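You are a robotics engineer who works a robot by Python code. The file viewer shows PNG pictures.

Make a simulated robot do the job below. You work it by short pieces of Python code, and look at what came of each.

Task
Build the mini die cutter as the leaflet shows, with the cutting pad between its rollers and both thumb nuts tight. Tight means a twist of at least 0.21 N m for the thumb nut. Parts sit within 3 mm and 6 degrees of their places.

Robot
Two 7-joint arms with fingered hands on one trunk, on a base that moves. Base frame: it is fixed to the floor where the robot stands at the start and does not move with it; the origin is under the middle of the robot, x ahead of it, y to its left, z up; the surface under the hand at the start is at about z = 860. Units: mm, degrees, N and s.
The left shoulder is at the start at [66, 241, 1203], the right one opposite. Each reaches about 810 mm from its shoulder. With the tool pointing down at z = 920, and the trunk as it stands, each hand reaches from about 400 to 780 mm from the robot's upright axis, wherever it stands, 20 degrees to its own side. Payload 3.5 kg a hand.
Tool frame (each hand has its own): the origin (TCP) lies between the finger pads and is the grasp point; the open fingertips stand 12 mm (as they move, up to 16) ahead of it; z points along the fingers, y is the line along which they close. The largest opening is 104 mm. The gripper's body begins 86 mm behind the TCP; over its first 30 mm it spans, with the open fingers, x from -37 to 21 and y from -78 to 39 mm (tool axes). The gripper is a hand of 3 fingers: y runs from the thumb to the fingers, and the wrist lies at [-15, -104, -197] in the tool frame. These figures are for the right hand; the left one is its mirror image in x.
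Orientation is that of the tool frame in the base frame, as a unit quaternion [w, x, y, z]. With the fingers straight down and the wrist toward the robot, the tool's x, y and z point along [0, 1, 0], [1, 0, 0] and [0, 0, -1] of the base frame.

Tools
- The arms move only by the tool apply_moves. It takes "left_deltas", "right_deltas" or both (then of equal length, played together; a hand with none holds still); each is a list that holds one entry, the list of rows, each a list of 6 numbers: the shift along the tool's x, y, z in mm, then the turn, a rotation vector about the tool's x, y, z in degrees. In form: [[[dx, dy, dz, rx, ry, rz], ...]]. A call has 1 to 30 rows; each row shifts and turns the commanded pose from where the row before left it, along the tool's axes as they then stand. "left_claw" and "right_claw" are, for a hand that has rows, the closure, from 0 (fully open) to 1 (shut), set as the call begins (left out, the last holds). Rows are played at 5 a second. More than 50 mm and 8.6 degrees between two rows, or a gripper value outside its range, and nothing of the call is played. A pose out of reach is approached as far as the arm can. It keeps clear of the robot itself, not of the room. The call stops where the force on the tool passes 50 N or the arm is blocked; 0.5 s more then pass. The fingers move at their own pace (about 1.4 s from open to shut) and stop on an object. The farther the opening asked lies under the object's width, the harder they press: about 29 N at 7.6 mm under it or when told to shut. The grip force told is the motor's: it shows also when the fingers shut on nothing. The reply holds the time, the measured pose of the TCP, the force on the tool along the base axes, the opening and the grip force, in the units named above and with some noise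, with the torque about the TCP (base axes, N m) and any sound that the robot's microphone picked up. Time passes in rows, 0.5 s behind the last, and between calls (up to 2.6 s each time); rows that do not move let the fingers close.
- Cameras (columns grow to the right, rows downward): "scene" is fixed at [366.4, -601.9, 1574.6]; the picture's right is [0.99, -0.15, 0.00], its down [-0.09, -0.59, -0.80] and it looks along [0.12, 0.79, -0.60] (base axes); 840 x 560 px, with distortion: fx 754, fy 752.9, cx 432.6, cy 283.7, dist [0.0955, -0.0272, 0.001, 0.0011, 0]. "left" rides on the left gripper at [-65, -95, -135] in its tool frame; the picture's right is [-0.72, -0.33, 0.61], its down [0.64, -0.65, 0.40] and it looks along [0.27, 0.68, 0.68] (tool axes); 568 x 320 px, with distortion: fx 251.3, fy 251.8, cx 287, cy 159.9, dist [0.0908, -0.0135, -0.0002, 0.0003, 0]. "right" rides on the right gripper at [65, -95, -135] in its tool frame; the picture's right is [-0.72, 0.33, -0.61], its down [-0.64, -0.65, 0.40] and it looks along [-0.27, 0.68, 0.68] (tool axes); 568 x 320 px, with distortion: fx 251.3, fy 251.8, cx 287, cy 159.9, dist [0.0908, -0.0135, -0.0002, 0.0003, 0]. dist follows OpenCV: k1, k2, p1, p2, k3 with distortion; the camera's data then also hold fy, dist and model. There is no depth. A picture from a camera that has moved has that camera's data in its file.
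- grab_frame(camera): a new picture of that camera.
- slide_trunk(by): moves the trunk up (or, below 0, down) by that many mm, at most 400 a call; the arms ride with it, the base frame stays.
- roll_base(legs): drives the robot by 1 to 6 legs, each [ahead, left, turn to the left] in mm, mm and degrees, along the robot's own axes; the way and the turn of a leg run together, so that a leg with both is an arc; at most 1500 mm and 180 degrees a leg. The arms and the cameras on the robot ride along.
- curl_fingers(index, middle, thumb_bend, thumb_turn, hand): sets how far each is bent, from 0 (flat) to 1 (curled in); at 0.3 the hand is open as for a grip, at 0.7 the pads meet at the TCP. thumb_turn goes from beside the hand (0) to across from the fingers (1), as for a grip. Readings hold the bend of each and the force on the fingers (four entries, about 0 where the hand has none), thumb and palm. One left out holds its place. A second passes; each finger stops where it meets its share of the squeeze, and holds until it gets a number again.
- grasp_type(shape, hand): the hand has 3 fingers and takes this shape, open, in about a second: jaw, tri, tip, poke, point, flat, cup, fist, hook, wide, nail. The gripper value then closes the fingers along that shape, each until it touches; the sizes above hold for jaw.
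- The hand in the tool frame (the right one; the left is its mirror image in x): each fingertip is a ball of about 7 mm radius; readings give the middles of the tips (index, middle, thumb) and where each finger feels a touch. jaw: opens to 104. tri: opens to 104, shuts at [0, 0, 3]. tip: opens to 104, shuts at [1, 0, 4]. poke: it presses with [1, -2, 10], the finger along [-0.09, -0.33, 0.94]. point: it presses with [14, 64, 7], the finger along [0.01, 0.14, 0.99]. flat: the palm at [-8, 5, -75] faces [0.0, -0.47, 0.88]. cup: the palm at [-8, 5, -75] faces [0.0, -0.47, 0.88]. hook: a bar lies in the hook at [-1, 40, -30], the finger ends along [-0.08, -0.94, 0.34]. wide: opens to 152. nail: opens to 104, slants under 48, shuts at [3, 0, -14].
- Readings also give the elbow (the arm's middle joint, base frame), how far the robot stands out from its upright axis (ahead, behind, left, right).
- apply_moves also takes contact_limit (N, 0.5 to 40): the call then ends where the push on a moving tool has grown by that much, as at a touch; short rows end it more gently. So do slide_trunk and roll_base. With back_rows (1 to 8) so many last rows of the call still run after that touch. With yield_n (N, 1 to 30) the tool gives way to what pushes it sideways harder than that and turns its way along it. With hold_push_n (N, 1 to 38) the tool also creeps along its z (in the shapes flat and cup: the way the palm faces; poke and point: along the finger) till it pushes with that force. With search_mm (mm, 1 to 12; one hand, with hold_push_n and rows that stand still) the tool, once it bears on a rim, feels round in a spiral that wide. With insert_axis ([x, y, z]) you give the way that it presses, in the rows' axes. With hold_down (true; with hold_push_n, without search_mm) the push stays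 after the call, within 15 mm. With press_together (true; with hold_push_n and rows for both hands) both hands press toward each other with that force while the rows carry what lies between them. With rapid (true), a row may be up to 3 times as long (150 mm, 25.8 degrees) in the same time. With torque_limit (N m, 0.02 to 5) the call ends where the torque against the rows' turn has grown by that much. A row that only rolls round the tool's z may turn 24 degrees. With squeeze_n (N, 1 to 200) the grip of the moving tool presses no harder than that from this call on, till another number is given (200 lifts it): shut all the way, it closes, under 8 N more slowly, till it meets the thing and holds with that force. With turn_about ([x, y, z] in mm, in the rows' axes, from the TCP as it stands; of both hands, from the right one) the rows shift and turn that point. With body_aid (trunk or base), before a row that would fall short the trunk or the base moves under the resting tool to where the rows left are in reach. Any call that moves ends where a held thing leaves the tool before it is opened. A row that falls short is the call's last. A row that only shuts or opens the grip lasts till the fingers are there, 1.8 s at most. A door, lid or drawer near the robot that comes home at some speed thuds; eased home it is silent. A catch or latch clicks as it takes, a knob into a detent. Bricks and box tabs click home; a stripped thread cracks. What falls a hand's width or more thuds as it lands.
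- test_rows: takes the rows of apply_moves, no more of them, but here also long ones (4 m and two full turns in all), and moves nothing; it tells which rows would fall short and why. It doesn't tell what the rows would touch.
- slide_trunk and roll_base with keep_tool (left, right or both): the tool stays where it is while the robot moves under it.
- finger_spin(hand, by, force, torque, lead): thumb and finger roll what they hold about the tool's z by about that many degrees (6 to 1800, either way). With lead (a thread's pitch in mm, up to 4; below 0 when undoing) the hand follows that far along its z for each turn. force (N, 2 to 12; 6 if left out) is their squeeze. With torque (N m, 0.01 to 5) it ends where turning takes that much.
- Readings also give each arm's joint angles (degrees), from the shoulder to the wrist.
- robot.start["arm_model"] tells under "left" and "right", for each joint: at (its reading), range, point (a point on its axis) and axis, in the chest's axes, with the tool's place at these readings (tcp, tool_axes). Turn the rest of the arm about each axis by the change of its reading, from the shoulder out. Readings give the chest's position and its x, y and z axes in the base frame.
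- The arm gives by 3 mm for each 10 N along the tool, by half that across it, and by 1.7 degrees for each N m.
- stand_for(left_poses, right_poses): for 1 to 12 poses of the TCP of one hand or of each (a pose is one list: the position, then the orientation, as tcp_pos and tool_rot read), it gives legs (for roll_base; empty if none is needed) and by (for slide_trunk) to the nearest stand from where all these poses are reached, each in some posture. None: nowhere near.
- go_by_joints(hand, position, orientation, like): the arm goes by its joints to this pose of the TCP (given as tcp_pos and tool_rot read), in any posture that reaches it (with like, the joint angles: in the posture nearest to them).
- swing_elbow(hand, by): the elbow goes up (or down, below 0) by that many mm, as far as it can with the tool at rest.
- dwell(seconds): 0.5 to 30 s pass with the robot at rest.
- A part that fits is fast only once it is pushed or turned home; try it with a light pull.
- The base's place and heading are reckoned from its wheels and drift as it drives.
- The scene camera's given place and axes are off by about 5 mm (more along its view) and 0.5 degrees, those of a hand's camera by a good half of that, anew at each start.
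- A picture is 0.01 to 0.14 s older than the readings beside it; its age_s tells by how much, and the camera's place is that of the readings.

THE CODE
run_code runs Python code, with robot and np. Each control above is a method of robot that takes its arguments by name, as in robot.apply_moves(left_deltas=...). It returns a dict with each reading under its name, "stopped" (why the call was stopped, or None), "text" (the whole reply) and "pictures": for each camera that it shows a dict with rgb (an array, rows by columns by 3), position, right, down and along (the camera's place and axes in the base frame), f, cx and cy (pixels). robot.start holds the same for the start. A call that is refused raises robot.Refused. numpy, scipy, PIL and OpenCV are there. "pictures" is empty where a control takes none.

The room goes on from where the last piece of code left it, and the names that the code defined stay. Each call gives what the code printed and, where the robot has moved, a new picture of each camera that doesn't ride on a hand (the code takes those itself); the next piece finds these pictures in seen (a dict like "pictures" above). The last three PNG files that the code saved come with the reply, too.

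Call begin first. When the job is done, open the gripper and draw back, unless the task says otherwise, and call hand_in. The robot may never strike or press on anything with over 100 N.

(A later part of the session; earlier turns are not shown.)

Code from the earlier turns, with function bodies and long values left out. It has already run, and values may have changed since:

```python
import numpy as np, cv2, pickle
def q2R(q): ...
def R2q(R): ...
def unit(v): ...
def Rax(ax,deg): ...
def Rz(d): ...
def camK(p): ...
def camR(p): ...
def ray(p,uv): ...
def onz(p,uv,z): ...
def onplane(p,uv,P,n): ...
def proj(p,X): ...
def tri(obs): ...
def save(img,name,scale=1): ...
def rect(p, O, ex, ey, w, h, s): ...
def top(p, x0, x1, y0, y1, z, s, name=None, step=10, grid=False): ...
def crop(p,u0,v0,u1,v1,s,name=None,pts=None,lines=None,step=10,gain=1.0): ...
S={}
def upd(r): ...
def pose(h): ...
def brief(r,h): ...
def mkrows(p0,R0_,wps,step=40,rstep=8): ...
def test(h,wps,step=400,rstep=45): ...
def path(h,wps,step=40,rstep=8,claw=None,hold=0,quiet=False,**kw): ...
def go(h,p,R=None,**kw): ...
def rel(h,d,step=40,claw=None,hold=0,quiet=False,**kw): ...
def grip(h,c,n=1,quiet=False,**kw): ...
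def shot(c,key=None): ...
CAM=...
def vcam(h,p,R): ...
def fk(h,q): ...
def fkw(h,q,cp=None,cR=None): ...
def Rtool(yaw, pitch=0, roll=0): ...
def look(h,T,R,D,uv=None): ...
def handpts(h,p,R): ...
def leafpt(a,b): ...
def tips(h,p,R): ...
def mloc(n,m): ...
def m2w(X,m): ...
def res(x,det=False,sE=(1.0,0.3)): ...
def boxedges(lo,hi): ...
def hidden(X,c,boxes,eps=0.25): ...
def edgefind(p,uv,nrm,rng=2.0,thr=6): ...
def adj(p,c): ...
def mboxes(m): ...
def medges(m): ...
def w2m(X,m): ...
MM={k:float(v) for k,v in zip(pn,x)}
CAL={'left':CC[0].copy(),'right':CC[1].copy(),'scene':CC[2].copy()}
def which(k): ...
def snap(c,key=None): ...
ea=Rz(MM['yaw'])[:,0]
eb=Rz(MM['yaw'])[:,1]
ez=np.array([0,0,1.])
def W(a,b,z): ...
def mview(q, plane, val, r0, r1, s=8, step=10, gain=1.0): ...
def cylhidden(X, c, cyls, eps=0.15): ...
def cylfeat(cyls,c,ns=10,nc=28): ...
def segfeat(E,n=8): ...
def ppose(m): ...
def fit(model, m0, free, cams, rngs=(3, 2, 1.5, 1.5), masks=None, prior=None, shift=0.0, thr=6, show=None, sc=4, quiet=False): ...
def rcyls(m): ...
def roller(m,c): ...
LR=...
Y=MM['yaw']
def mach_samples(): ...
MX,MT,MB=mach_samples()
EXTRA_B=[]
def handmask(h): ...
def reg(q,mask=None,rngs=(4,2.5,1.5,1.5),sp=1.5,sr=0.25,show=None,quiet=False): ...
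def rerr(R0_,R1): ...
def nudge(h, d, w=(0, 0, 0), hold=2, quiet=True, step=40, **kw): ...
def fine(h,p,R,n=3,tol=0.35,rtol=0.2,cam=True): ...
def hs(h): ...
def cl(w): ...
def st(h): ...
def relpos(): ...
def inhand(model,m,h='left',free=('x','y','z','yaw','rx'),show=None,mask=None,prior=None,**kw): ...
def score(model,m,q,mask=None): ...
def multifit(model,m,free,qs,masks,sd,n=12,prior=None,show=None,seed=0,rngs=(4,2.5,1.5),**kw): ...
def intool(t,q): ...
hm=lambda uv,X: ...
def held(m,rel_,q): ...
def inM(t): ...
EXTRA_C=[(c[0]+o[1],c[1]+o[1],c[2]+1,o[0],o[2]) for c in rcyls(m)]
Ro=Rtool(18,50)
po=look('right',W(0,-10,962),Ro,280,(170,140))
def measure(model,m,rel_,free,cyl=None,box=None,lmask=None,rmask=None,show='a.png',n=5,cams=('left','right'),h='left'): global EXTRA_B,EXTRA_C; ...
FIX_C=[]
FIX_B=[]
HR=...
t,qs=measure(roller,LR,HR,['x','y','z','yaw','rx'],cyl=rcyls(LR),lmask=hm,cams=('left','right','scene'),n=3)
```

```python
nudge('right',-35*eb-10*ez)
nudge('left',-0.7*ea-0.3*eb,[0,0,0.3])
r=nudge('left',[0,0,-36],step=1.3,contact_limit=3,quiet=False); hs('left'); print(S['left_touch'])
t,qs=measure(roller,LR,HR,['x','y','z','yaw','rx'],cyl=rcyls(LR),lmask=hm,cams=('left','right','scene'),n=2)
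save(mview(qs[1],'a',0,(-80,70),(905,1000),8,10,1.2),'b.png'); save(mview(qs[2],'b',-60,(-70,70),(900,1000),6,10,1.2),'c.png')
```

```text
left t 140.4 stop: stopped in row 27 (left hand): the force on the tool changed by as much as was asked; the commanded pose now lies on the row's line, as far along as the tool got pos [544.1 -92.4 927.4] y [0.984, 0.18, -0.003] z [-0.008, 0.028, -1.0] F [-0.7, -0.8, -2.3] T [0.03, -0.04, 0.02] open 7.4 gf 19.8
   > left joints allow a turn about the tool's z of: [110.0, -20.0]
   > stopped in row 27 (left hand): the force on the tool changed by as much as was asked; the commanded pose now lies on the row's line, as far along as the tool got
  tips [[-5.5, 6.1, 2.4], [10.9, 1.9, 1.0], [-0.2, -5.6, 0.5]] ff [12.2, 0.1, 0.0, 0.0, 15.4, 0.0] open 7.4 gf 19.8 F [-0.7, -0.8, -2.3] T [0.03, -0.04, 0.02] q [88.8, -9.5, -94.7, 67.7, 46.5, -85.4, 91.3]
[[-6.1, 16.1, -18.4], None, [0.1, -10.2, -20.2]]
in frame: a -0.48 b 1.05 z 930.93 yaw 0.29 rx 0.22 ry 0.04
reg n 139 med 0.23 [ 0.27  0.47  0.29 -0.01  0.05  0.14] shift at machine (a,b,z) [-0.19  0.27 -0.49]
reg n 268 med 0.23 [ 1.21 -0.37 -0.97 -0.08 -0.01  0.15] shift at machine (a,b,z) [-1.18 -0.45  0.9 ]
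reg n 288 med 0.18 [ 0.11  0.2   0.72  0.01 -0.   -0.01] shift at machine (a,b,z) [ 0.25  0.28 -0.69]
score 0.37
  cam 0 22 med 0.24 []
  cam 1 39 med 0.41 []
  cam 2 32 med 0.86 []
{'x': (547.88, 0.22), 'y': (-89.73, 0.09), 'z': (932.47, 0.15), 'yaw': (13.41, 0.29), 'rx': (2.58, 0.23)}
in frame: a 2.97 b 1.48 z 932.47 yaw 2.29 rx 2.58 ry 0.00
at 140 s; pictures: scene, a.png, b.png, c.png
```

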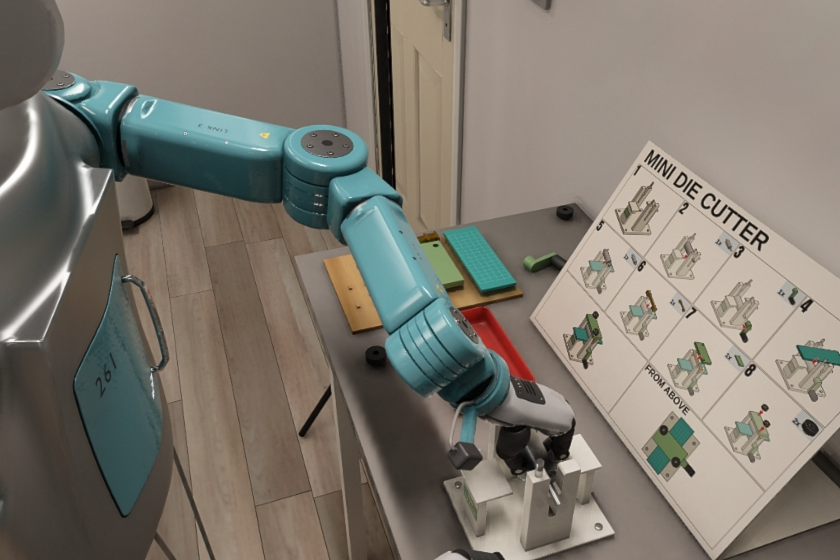

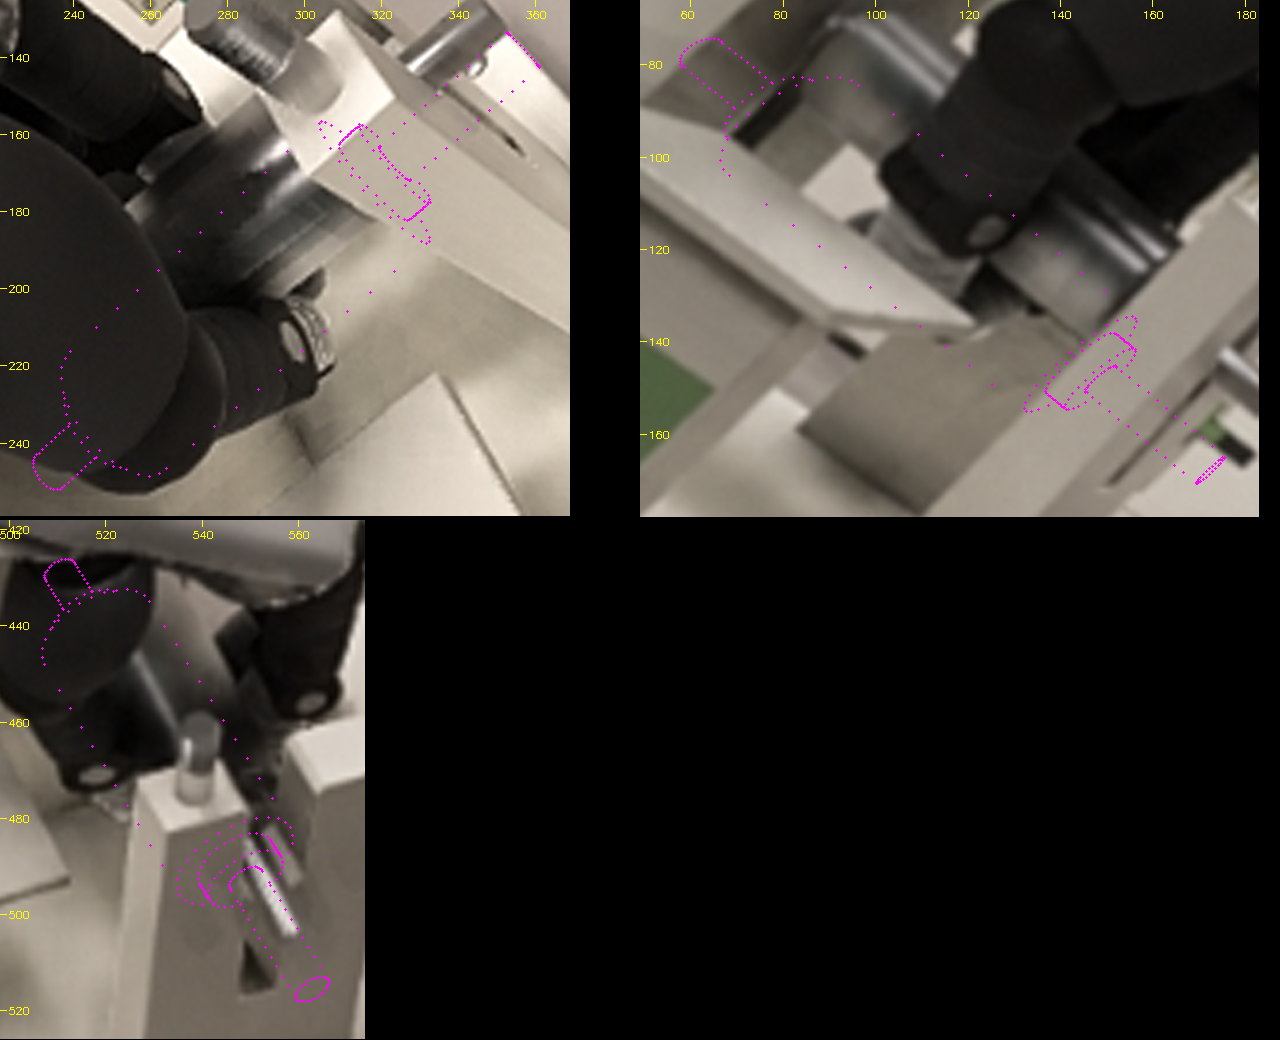

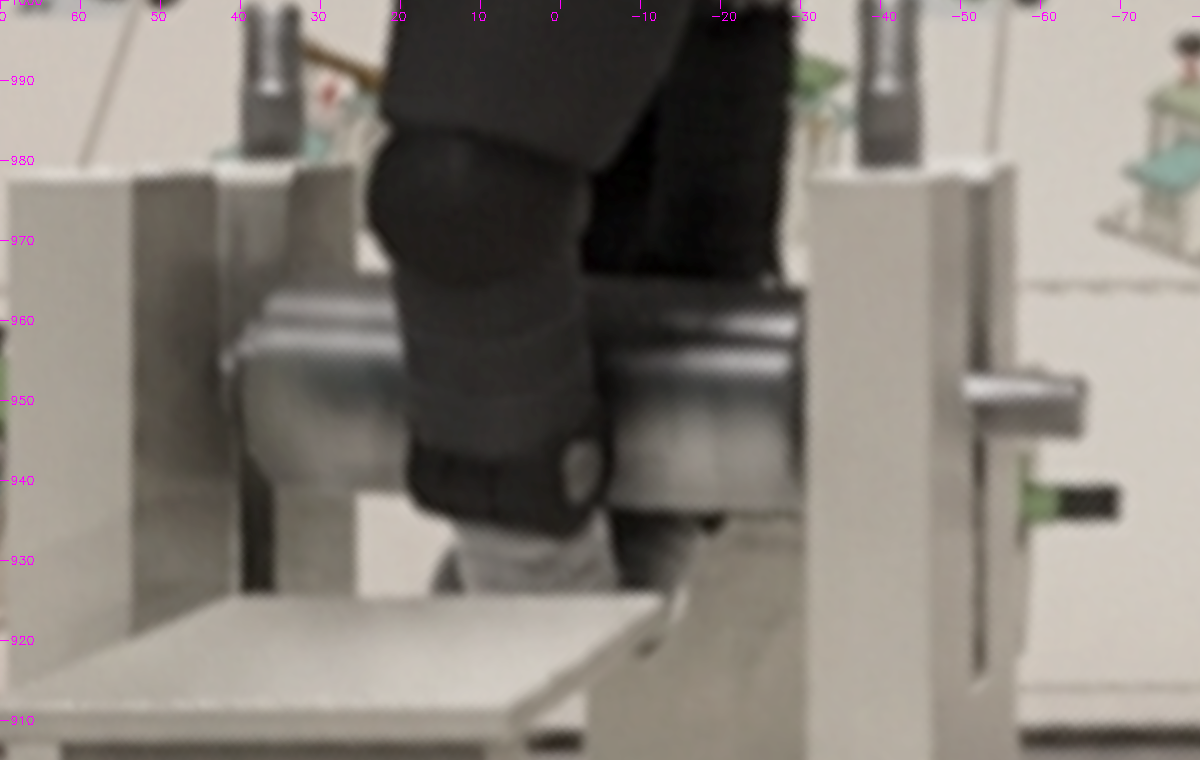

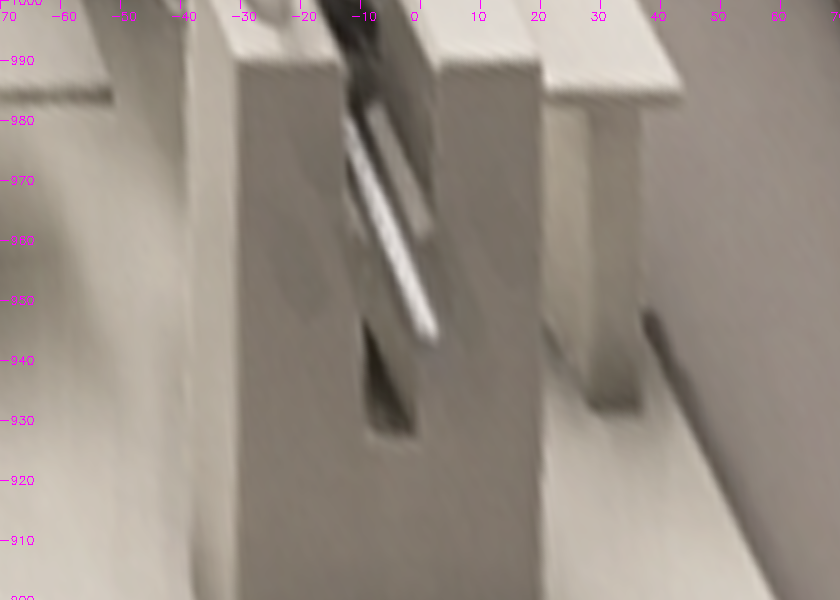

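```python
nudge('left',[0,0,7],step=1.5,hold=4,quiet=False); hs('left'); print(S['left_touch'])
HR2=(np.array([2.4,1.0,-22.5]),HR[1])
t,qs=measure(roller,LR,HR2,['x','y','z','yaw','rx'],cyl=rcyls(LR),lmask=lambda uv,X:(uv[:,0]>275)&(uv[:,1]<200),cams=('left','right','scene'),n=8)
save(mview(qs[1],'a',0,(-80,70),(905,1000),8,10,1.2),'b.png')
```

```text
left t 142.3 stop: None pos [544.6 -92.5 935.6] y [0.984, 0.18, -0.003] z [-0.008, 0.028, -1.0] F [-1.8, -0.5, -3.2] T [-0.03, -0.01, 0.07] open 7.3 gf 19.6
   > left joints allow a turn about the tool's z of: [110.0, -20.0]
  tips [[-5.8, 7.3, 2.3], [10.9, 1.9, 1.0], [-0.2, -5.6, 0.5]] ff [12.4, 1.3, 0.0, 0.1, 17.1, 0.0] open 7.3 gf 19.6 F [-1.8, -0.5, -3.2] T [-0.03, -0.01, 0.07] q [89.3, -9.4, -94.1, 68.0, 46.8, -85.9, 91.1]
[[-7.6, 15.5, -18.8], [11.5, 13.9, -14.1], [-1.3, -10.3, -20.0]]
in frame: a 0.25 b 1.12 z 956.16 yaw 0.32 rx 0.03 ry 0.01
reg n 156 med 0.19 [-0.2  -0.72 -0.4   0.14 -0.16  0.01] shift at machine (a,b,z) [-0.13 -0.5   0.26]
reg n 287 med 0.24 [ 1.38 -0.5  -0.88 -0.03  0.04  0.14] shift at machine (a,b,z) [-1.15 -0.45  0.84]
reg n 296 med 0.18 [ 0.13  0.32  0.42 -0.01 -0.   -0.02] shift at machine (a,b,z) [ 0.18  0.16 -0.46]
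score 0.46
  cam 0 47 med 0.22 []
  cam 1 82 med 0.6 []
  cam 2 62 med 0.88 []
{'x': (547.11, 0.14), 'y': (-90.96, 0.06), 'z': (956.02, 0.11), 'yaw': (12.49, 0.2), 'rx': (-0.25, 0.15)}
in frame: a 1.98 b 0.42 z 956.02 yaw 1.38 rx -0.25 ry 0.00
at 142 s; pictures: scene, a.png, b.png
```

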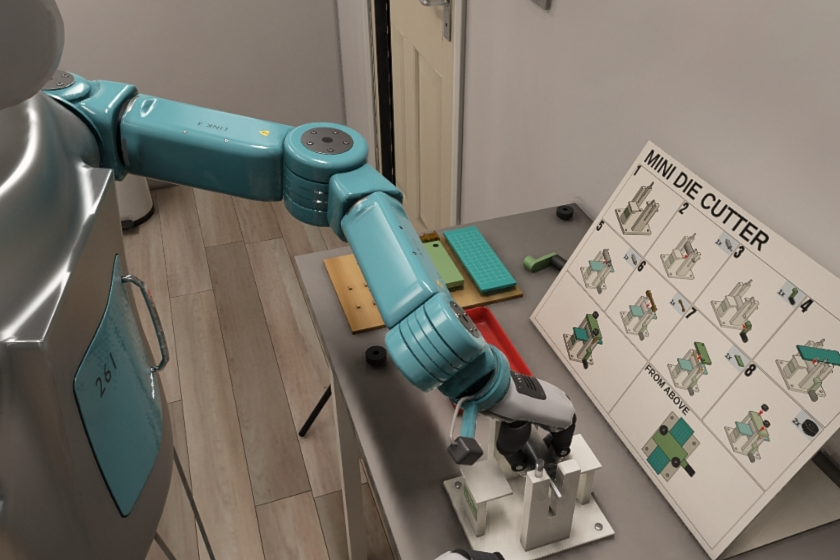

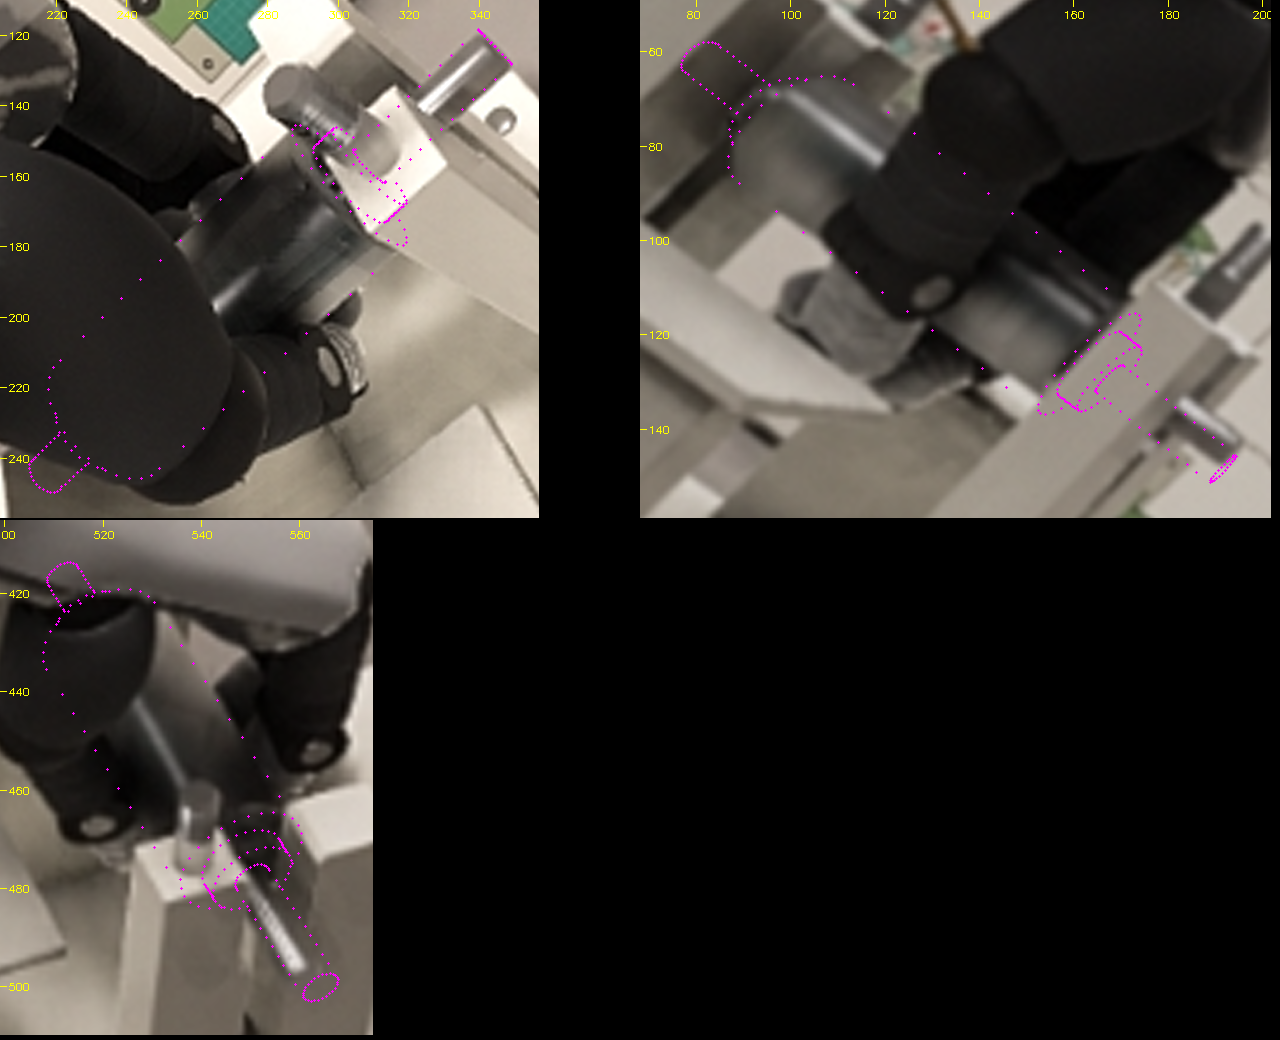

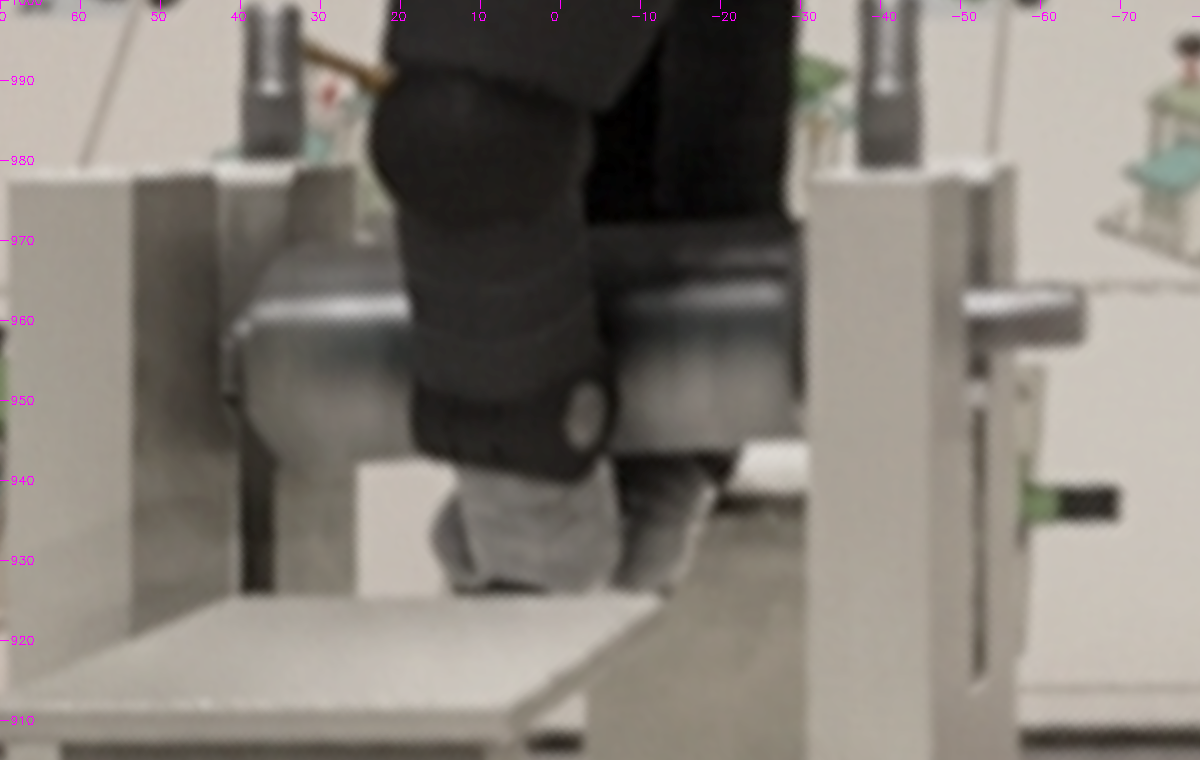

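```python
ims=[]
for w in (11,15,19):
    grip('left',cl(w),n=5,quiet=True); print(w); hs('left'); print('  ',S['left_touch'],[l for l in S['text'].split('\n') if 'sound' in l or 'heard' in l])
    ims.append(mview(reg(snap('right'),handmask('right'),quiet=True),'a',0,(-80,70),(905,985),5,10,1.2))
save(np.vstack(ims),'b.png')
```

```text
11
  tips [[-5.6, 8.7, 2.7], [10.7, 4.0, 1.6], [0.1, -6.5, -0.5]] ff [2.1, 0.9, 0.0, 0.1, 2.8, 0.0] open 11.8 gf 0.1 F [-0.7, -0.6, -3.3] T [0.01, 0.03, 0.0] q [89.2, -9.4, -94.1, 67.9, 46.7, -85.8, 90.9]
   [[-6.1, 15.6, -17.3], [11.0, 9.1, -7.9], [0.4, -10.0, -14.6]] []
15
  tips [[-5.4, 11.2, 0.9], [8.5, 7.2, 1.0], [-0.4, -9.2, -0.2]] ff [1.2, 1.2, 0.0, 0.1, 1.9, 0.0] open 15.1 gf 0.2 F [0.2, 0.2, -4.5] T [-0.02, 0.02, -0.01] q [89.2, -9.4, -94.1, 68.0, 46.7, -85.8, 91.0]
   [[-5.3, 16.4, -12.1], [8.6, 10.6, -7.8], [-0.6, -9.9, -12.3]] []
19
  tips [[-6.6, 13.0, 3.1], [10.0, 8.0, 1.6], [-0.2, -12.0, 1.2]] ff [0.4, 2.2, 0.0, 0.1, 1.7, 0.0] open 15.9 gf 0.1 F [-0.3, 0.6, -3.4] T [-0.04, 0.01, 0.02] q [89.2, -9.4, -94.1, 68.0, 46.7, -85.8, 91.0]
   [[-8.0, 12.5, -8.5], [10.6, 8.2, -4.7], [0.1, -9.5, -8.8]] []
at 147 s; pictures: scene, b.png
```

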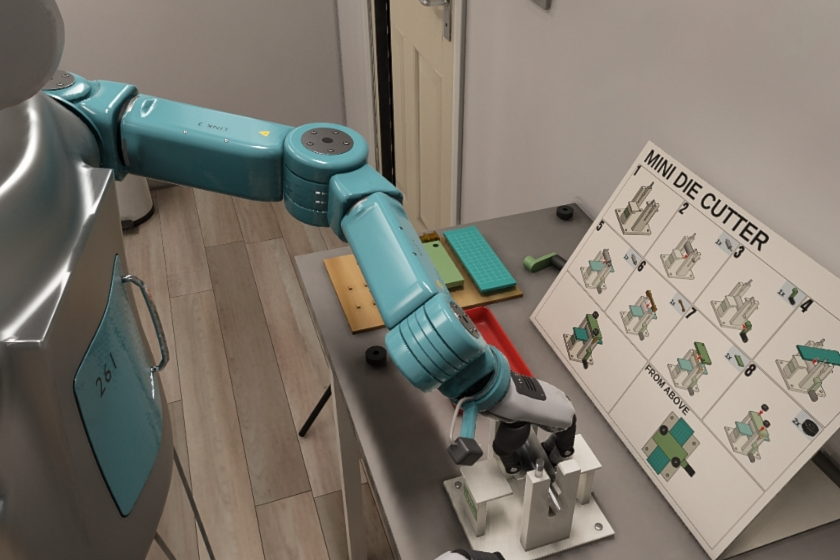

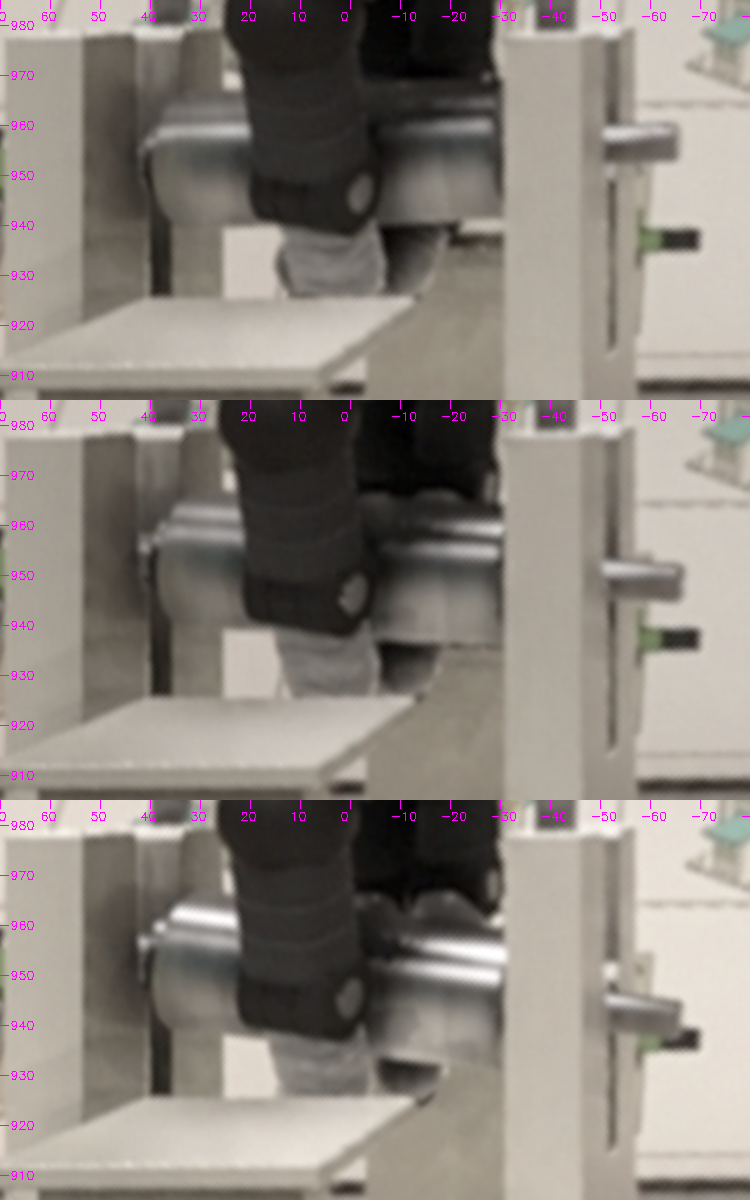

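```python
ql=snap('left'); EXTRA_C=[(-33,33,15,0,948)]
qs=[reg(ql,handmask('left')),reg(snap('right'),handmask('right')),reg(snap('scene'))]
def vism(q,um=None): return lambda uv,X:(~hidden(w2m(X,MM),w2m(q['position'],MM),MB+list(FIX_B)))&(um(uv,X) if um else True)
ms=[vism(qs[0],lambda uv,X:(uv[:,0]>268)&(uv[:,1]<205)),vism(qs[1],lambda uv,X:np.abs(w2m(X,MM)[:,1]-8)>15),vism(qs[2],lambda uv,X:w2m(X,MM)[:,1]<5)]
o=W(1,0,948.5); m=dict(LR,x=o[0],y=o[1],z=948.5,yaw=Y-1,rx=5.5)
t=multifit(roller,m,['x','y','z','yaw','rx'],qs,ms,dict(x=.8,y=.5,z=.8,yaw=1.5,rx=1),n=10,prior=dict(x=2,y=2,z=2,yaw=3,rx=3),show='a.png'); inM(t)
o,Rr=ppose(t); print('left end',w2m(o+Rr@[0,45,0],MM),'right',w2m(o+Rr@[0,-45,0],MM))
save(qs[0]['rgb'],'b.png',2)
```

```text
reg n 156 med 0.2 [ 0.54  0.07 -0.9  -0.05 -0.08  0.03] shift at machine (a,b,z) [-0.81 -0.82  0.12]
reg n 284 med 0.24 [ 1.18 -0.39 -0.87 -0.05 -0.01  0.13] shift at machine (a,b,z) [-1.06 -0.48  0.88]
reg n 292 med 0.18 [ 0.15  0.32  0.65 -0.01 -0.01 -0.04] shift at machine (a,b,z) [ 0.28  0.26 -0.63]
score 0.55
  cam 0 35 med 0.22 []
  cam 1 79 med 0.48 []
  cam 2 38 med 0.58 []
{'x': (545.77, 0.13), 'y': (-92.24, 0.07), 'z': (948.95, 0.11), 'yaw': (10.7, 0.17), 'rx': (6.72, 0.14)}
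in frame: a 0.42 b -0.57 z 948.95 yaw -0.41 rx 6.72 ry 0.00
left end [  0.75  44.12 954.21] right [  0.1  -45.26 943.68]
at 147 s; pictures: a.png, b.png
```

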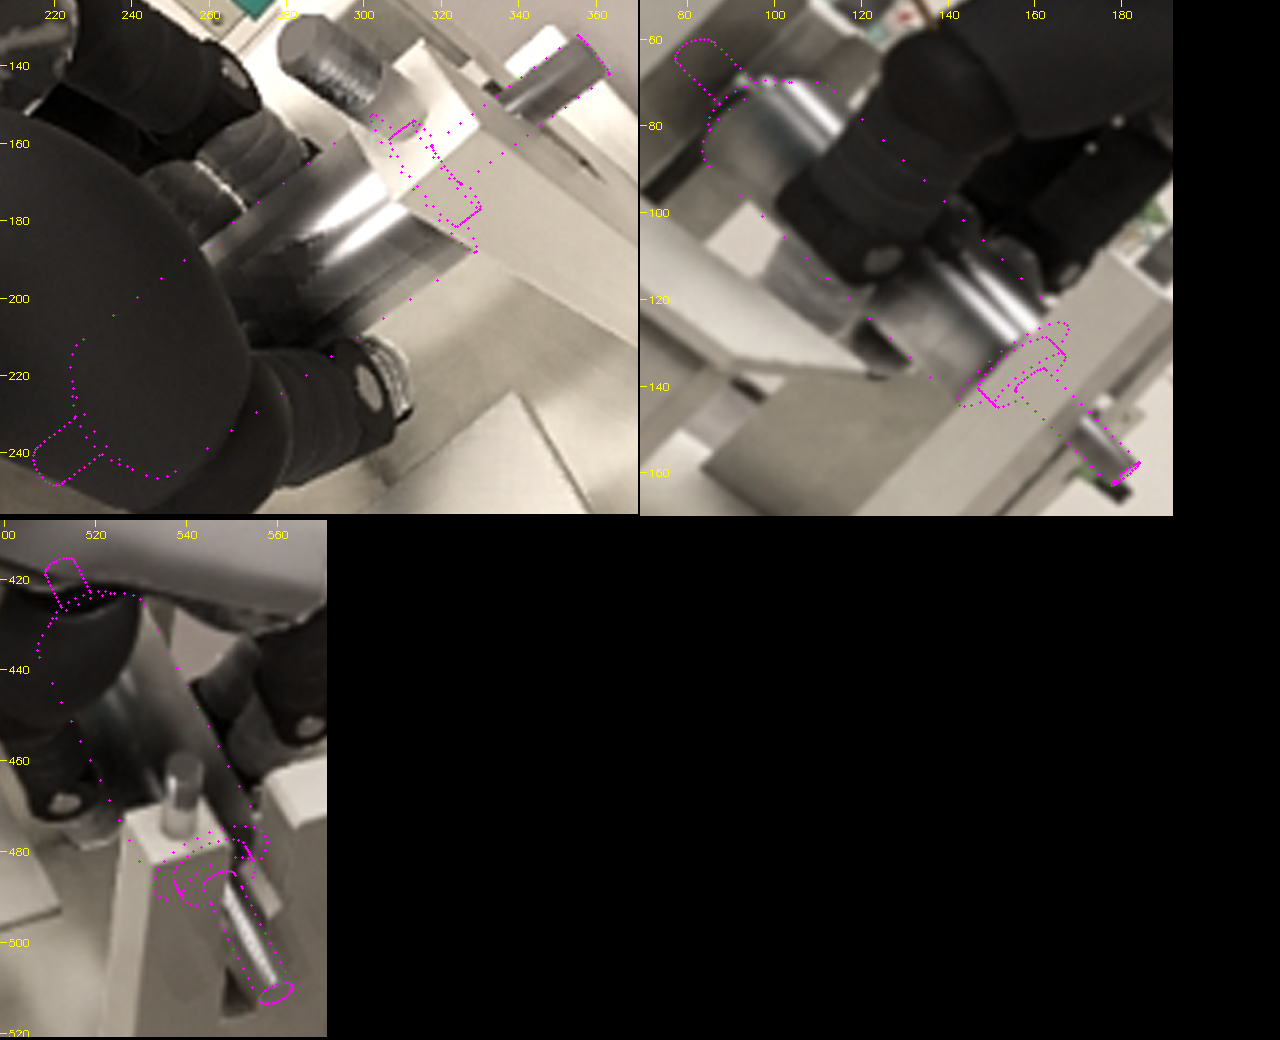

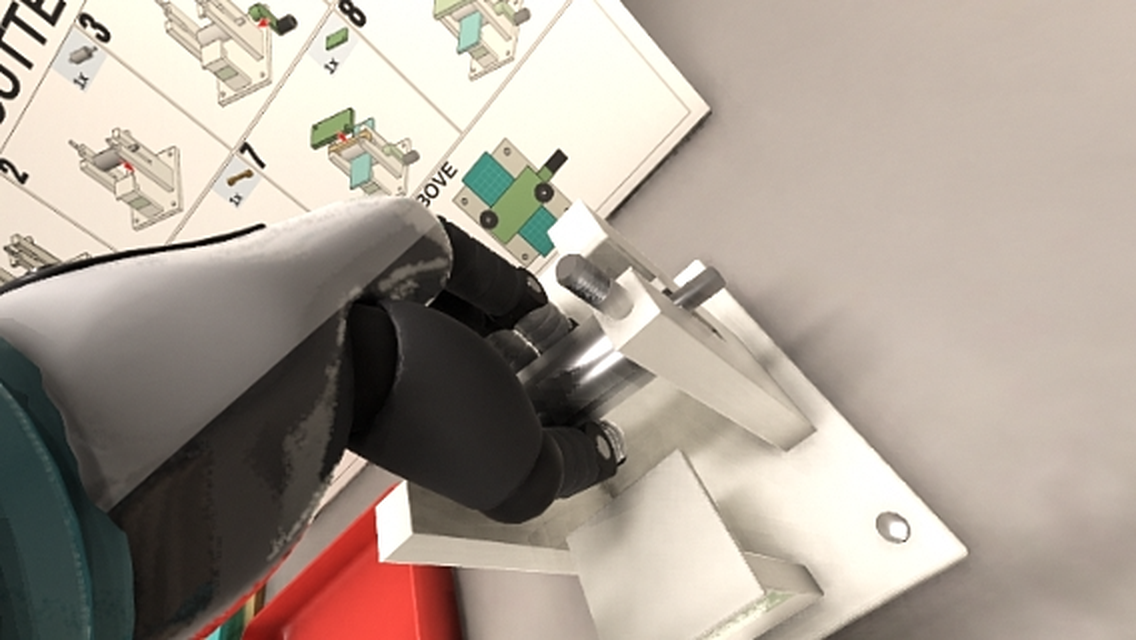

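```python
upd(robot.dwell(seconds=1)); print(S['left_bend']); hs('left')
b=S['left_bend']
r=upd(robot.curl_fingers(hand='left',index=b[0]+0.01,middle=b[0])); print(S['left_bend']); hs('left'); print(S['left_touch'])
save(mview(reg(snap('right'),handmask('right'),quiet=True),'a',0,(-80,70),(905,985),7,10,1.2),'b.png')
```

```text
[0.67, 0.71, 0.63, 1.0]
  tips [[-5.2, 13.4, 3.3], [8.9, 7.9, 1.6], [0.0, -10.7, 0.6]] ff [0.6, 3.0, 0.0, 0.0, 2.5, 0.1] open 18.4 gf 0.1 F [-0.6, 1.7, -4.1] T [-0.04, -0.02, 0.01] q [89.2, -9.3, -94.1, 68.0, 46.7, -85.8, 91.0]
[0.65, 0.66, 0.63, 1.0]
  tips [[-7.3, 12.2, 5.0], [9.0, 15.4, -0.7], [-0.5, -12.7, 0.6]] ff [5.3, 1.9, 0.1, 0.1, 4.8, 0.1] open 9.9 gf 5.2 F [1.0, 0.7, -0.3] T [0.03, -0.03, 0.07] q [89.3, -9.4, -94.1, 67.9, 46.7, -85.9, 91.0]
[[-7.8, 14.6, -11.0], [7.8, 31.3, 0.5], [0.3, -10.7, -9.2]]
at 149 s; pictures: scene, b.png
```

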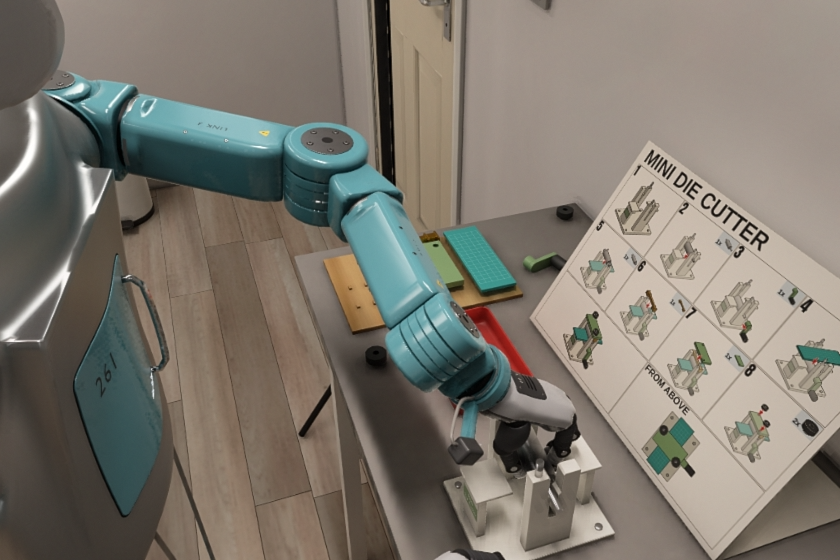

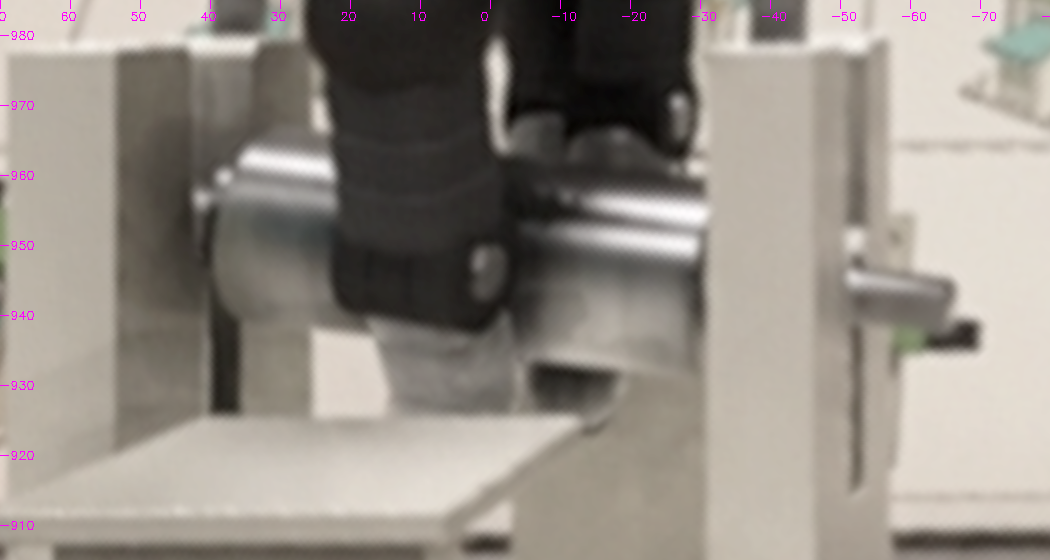

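```python
r=upd(robot.curl_fingers(hand='left',index=0.65,middle=0.68)); print(S['left_bend']); hs('left')
ims=[]
for i in range(2):
    nudge('left',-1.0*ea,step=0.5,hold=4); hs('left'); print('  ',S['left_touch'])
    ims.append(mview(reg(snap('right'),handmask('right'),quiet=True),'a',0,(-80,70),(905,985),6,10,1.2))
save(np.vstack(ims),'b.png')
```

```text
[0.64, 0.68, 0.63, 1.0]
  tips [[-6.2, 15.6, 4.3], [12.8, 7.5, 4.7], [-0.5, -12.7, 0.6]] ff [0.9, 3.1, 0.1, 0.1, 4.0, 0.1] open 13.1 gf 3.7 F [-0.5, 0.7, -0.6] T [-0.04, 0.01, -0.02] q [89.3, -9.2, -94.0, 68.1, 46.7, -85.8, 90.9]
  tips [[-7.0, 12.6, 3.8], [10.0, 11.7, 3.2], [0.3, -13.0, -0.1]] ff [5.6, 1.0, 0.0, 0.1, 4.7, 0.1] open 11.8 gf 5.4 F [1.2, 0.5, -0.2] T [0.01, 0.04, 0.07] q [89.3, -9.3, -94.0, 68.0, 46.8, -86.0, 90.9]
   [[-6.7, 13.2, -5.3], [8.7, 8.4, -2.5], [-0.3, -10.5, -6.7]]
  tips [[-7.0, 12.6, 3.8], [10.5, 10.4, 3.1], [0.3, -13.0, -0.1]] ff [5.5, 0.9, 0.1, 0.0, 4.1, 0.1] open 11.6 gf 5.4 F [2.0, 0.7, 0.0] T [-0.01, 0.04, 0.03] q [89.3, -9.2, -94.0, 68.5, 46.7, -86.2, 91.1]
   [[-7.3, 12.6, -4.0], [9.1, 9.2, -3.3], [-0.7, -10.9, -7.5]]
at 154 s; pictures: scene, b.png
```

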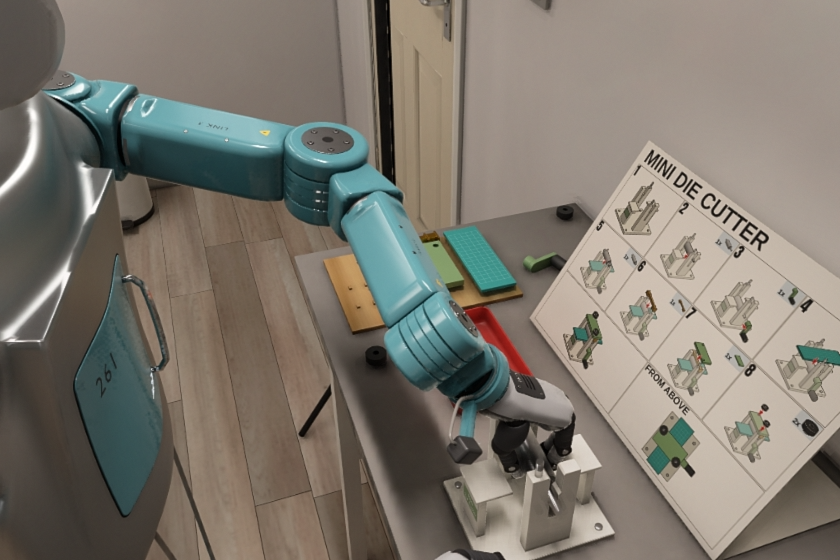

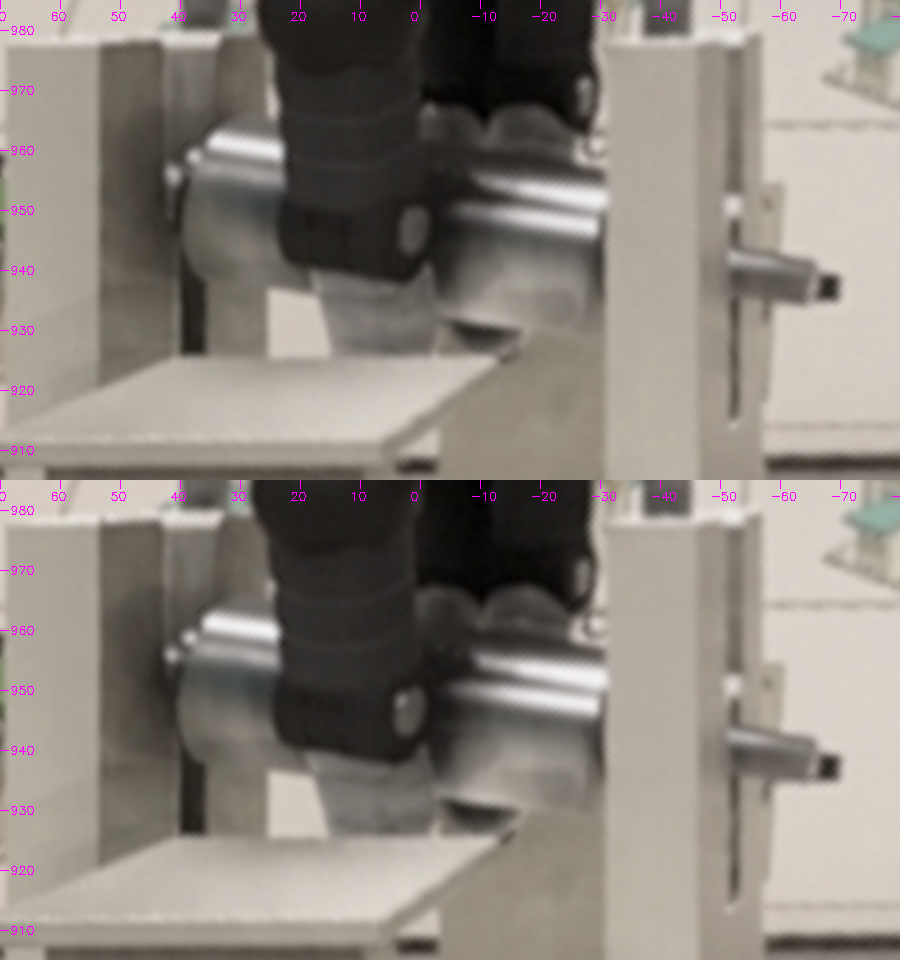

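```python
ims=[]
for i in range(2):
    nudge('left',[0,0,3]+0.25*ea,-2*ea,step=0.6,hold=4,contact_limit=12); hs('left'); print('  ',S['left_touch'],S['left_tcp_pos'])
    ims.append(mview(reg(snap('right'),handmask('right'),quiet=True),'a',0,(-80,70),(905,985),6,10,1.2))
save(np.vstack(ims),'b.png')
```

```text
tips [[-6.7, 13.0, 3.1], [11.9, 8.8, 4.1], [0.2, -10.4, 0.6]] ff [3.2, 1.6, 0.0, 0.2, 3.5, 0.1] open 11.3 gf 3.9 F [1.5, 0.0, -3.4] T [0.01, 0.05, 0.01] q [89.1, -7.6, -93.3, 71.1, 46.1, -85.6, 92.7]
   [[-7.2, 14.1, -4.8], [12.1, 10.8, -4.2], [0.0, -8.7, -7.1]] [542.9, -91.6, 939.3]
  tips [[-6.7, 13.0, 3.1], [11.9, 8.8, 4.1], [0.0, -11.4, 1.3]] ff [2.9, 1.4, 0.0, 0.0, 3.6, 0.1] open 11.2 gf 4.5 F [-0.6, -0.4, -3.0] T [-0.01, 0.03, 0.0] q [89.0, -6.1, -92.6, 73.2, 45.5, -85.0, 94.0]
   [[-7.2, 13.7, -4.6], [11.0, 9.5, -4.2], [-0.1, -8.3, -6.5]] [544.4, -92.1, 940.3]
at 158 s; pictures: scene, b.png
```

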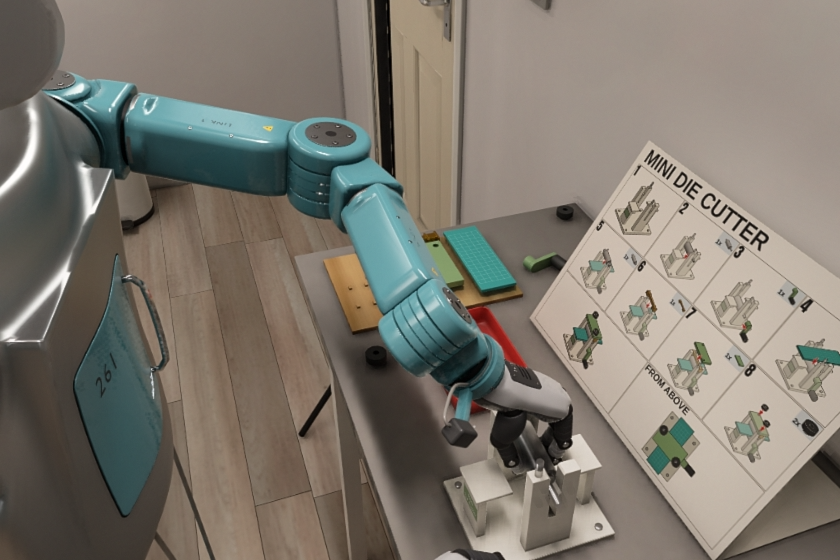

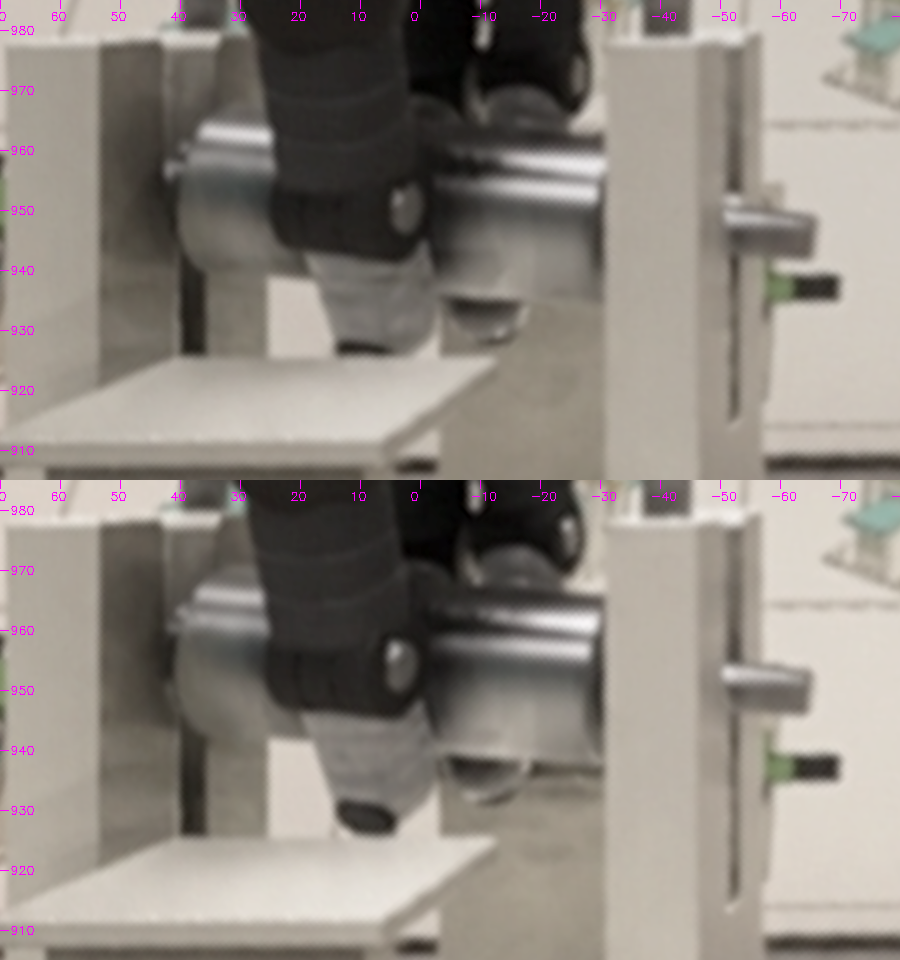

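```python
def rollermeas(z,rx,show=None,n=4):
    global EXTRA_C
    EXTRA_C=[(-33,33,15,0,z)]
    qs=[reg(snap('left'),handmask('left'),quiet=True),reg(snap('right'),handmask('right'),quiet=True),reg(snap('scene'),quiet=True)]
    ms=[vism(qs[0],lambda uv,X:(uv[:,0]>268)&(uv[:,1]<205)),vism(qs[1],lambda uv,X:np.abs(w2m(X,MM)[:,1]-5)>17),vism(qs[2],lambda uv,X:w2m(X,MM)[:,1]<5)]
    o=W(0,0,z); m=dict(LR,x=o[0],y=o[1],z=z,yaw=Y,rx=rx)
    t=multifit(roller,m,['x','y','z','yaw','rx'],qs,ms,dict(x=.5,y=.3,z=1.2,yaw=1,rx=1.5),n=n,prior=dict(x=2,y=2,z=3,yaw=3,rx=3),show=show,quiet=True) if 0 else multifit(roller,m,['x','y','z','yaw','rx'],qs,ms,dict(x=.5,y=.3,z=1.2,yaw=1,rx=1.5),n=n,prior=dict(x=2,y=2,z=3,yaw=3,rx=3),show=show)
    o,Rr=ppose(t); print('left end',w2m(o+Rr@[0,45,0],MM),'right',w2m(o+Rr@[0,-45,0],MM)); return t,qs
nudge('left',[0,0,-2.4]-0.5*eb,-3*ea,step=0.6,hold=4,contact_limit=6); hs('left')
t,qs=rollermeas(951.5,1.5,'a.png')
save(mview(qs[1],'a',0,(-80,70),(905,985),7,10,1.2),'b.png')
```

```text
tips [[-6.7, 13.0, 3.1], [11.9, 8.8, 4.1], [0.0, -11.4, 1.3]] ff [2.9, 1.4, 0.1, 0.0, 3.6, 0.1] open 11.2 gf 3.7 F [-0.5, 0.0, -3.2] T [-0.02, 0.03, -0.03] q [88.1, -4.6, -92.2, 75.1, 44.3, -83.3, 95.8]
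score 0.52
  cam 0 66 med 0.29 []
  cam 1 78 med 0.33 []
  cam 2 33 med 0.41 []
{'x': (545.7, 0.11), 'y': (-92.32, 0.06), 'z': (951.99, 0.09), 'yaw': (9.49, 0.14), 'rx': (1.45, 0.12)}
left end [  1.62  44.32 953.13] right [ -0.94 -45.61 950.85]
at 160 s; pictures: scene, a.png, b.png
```

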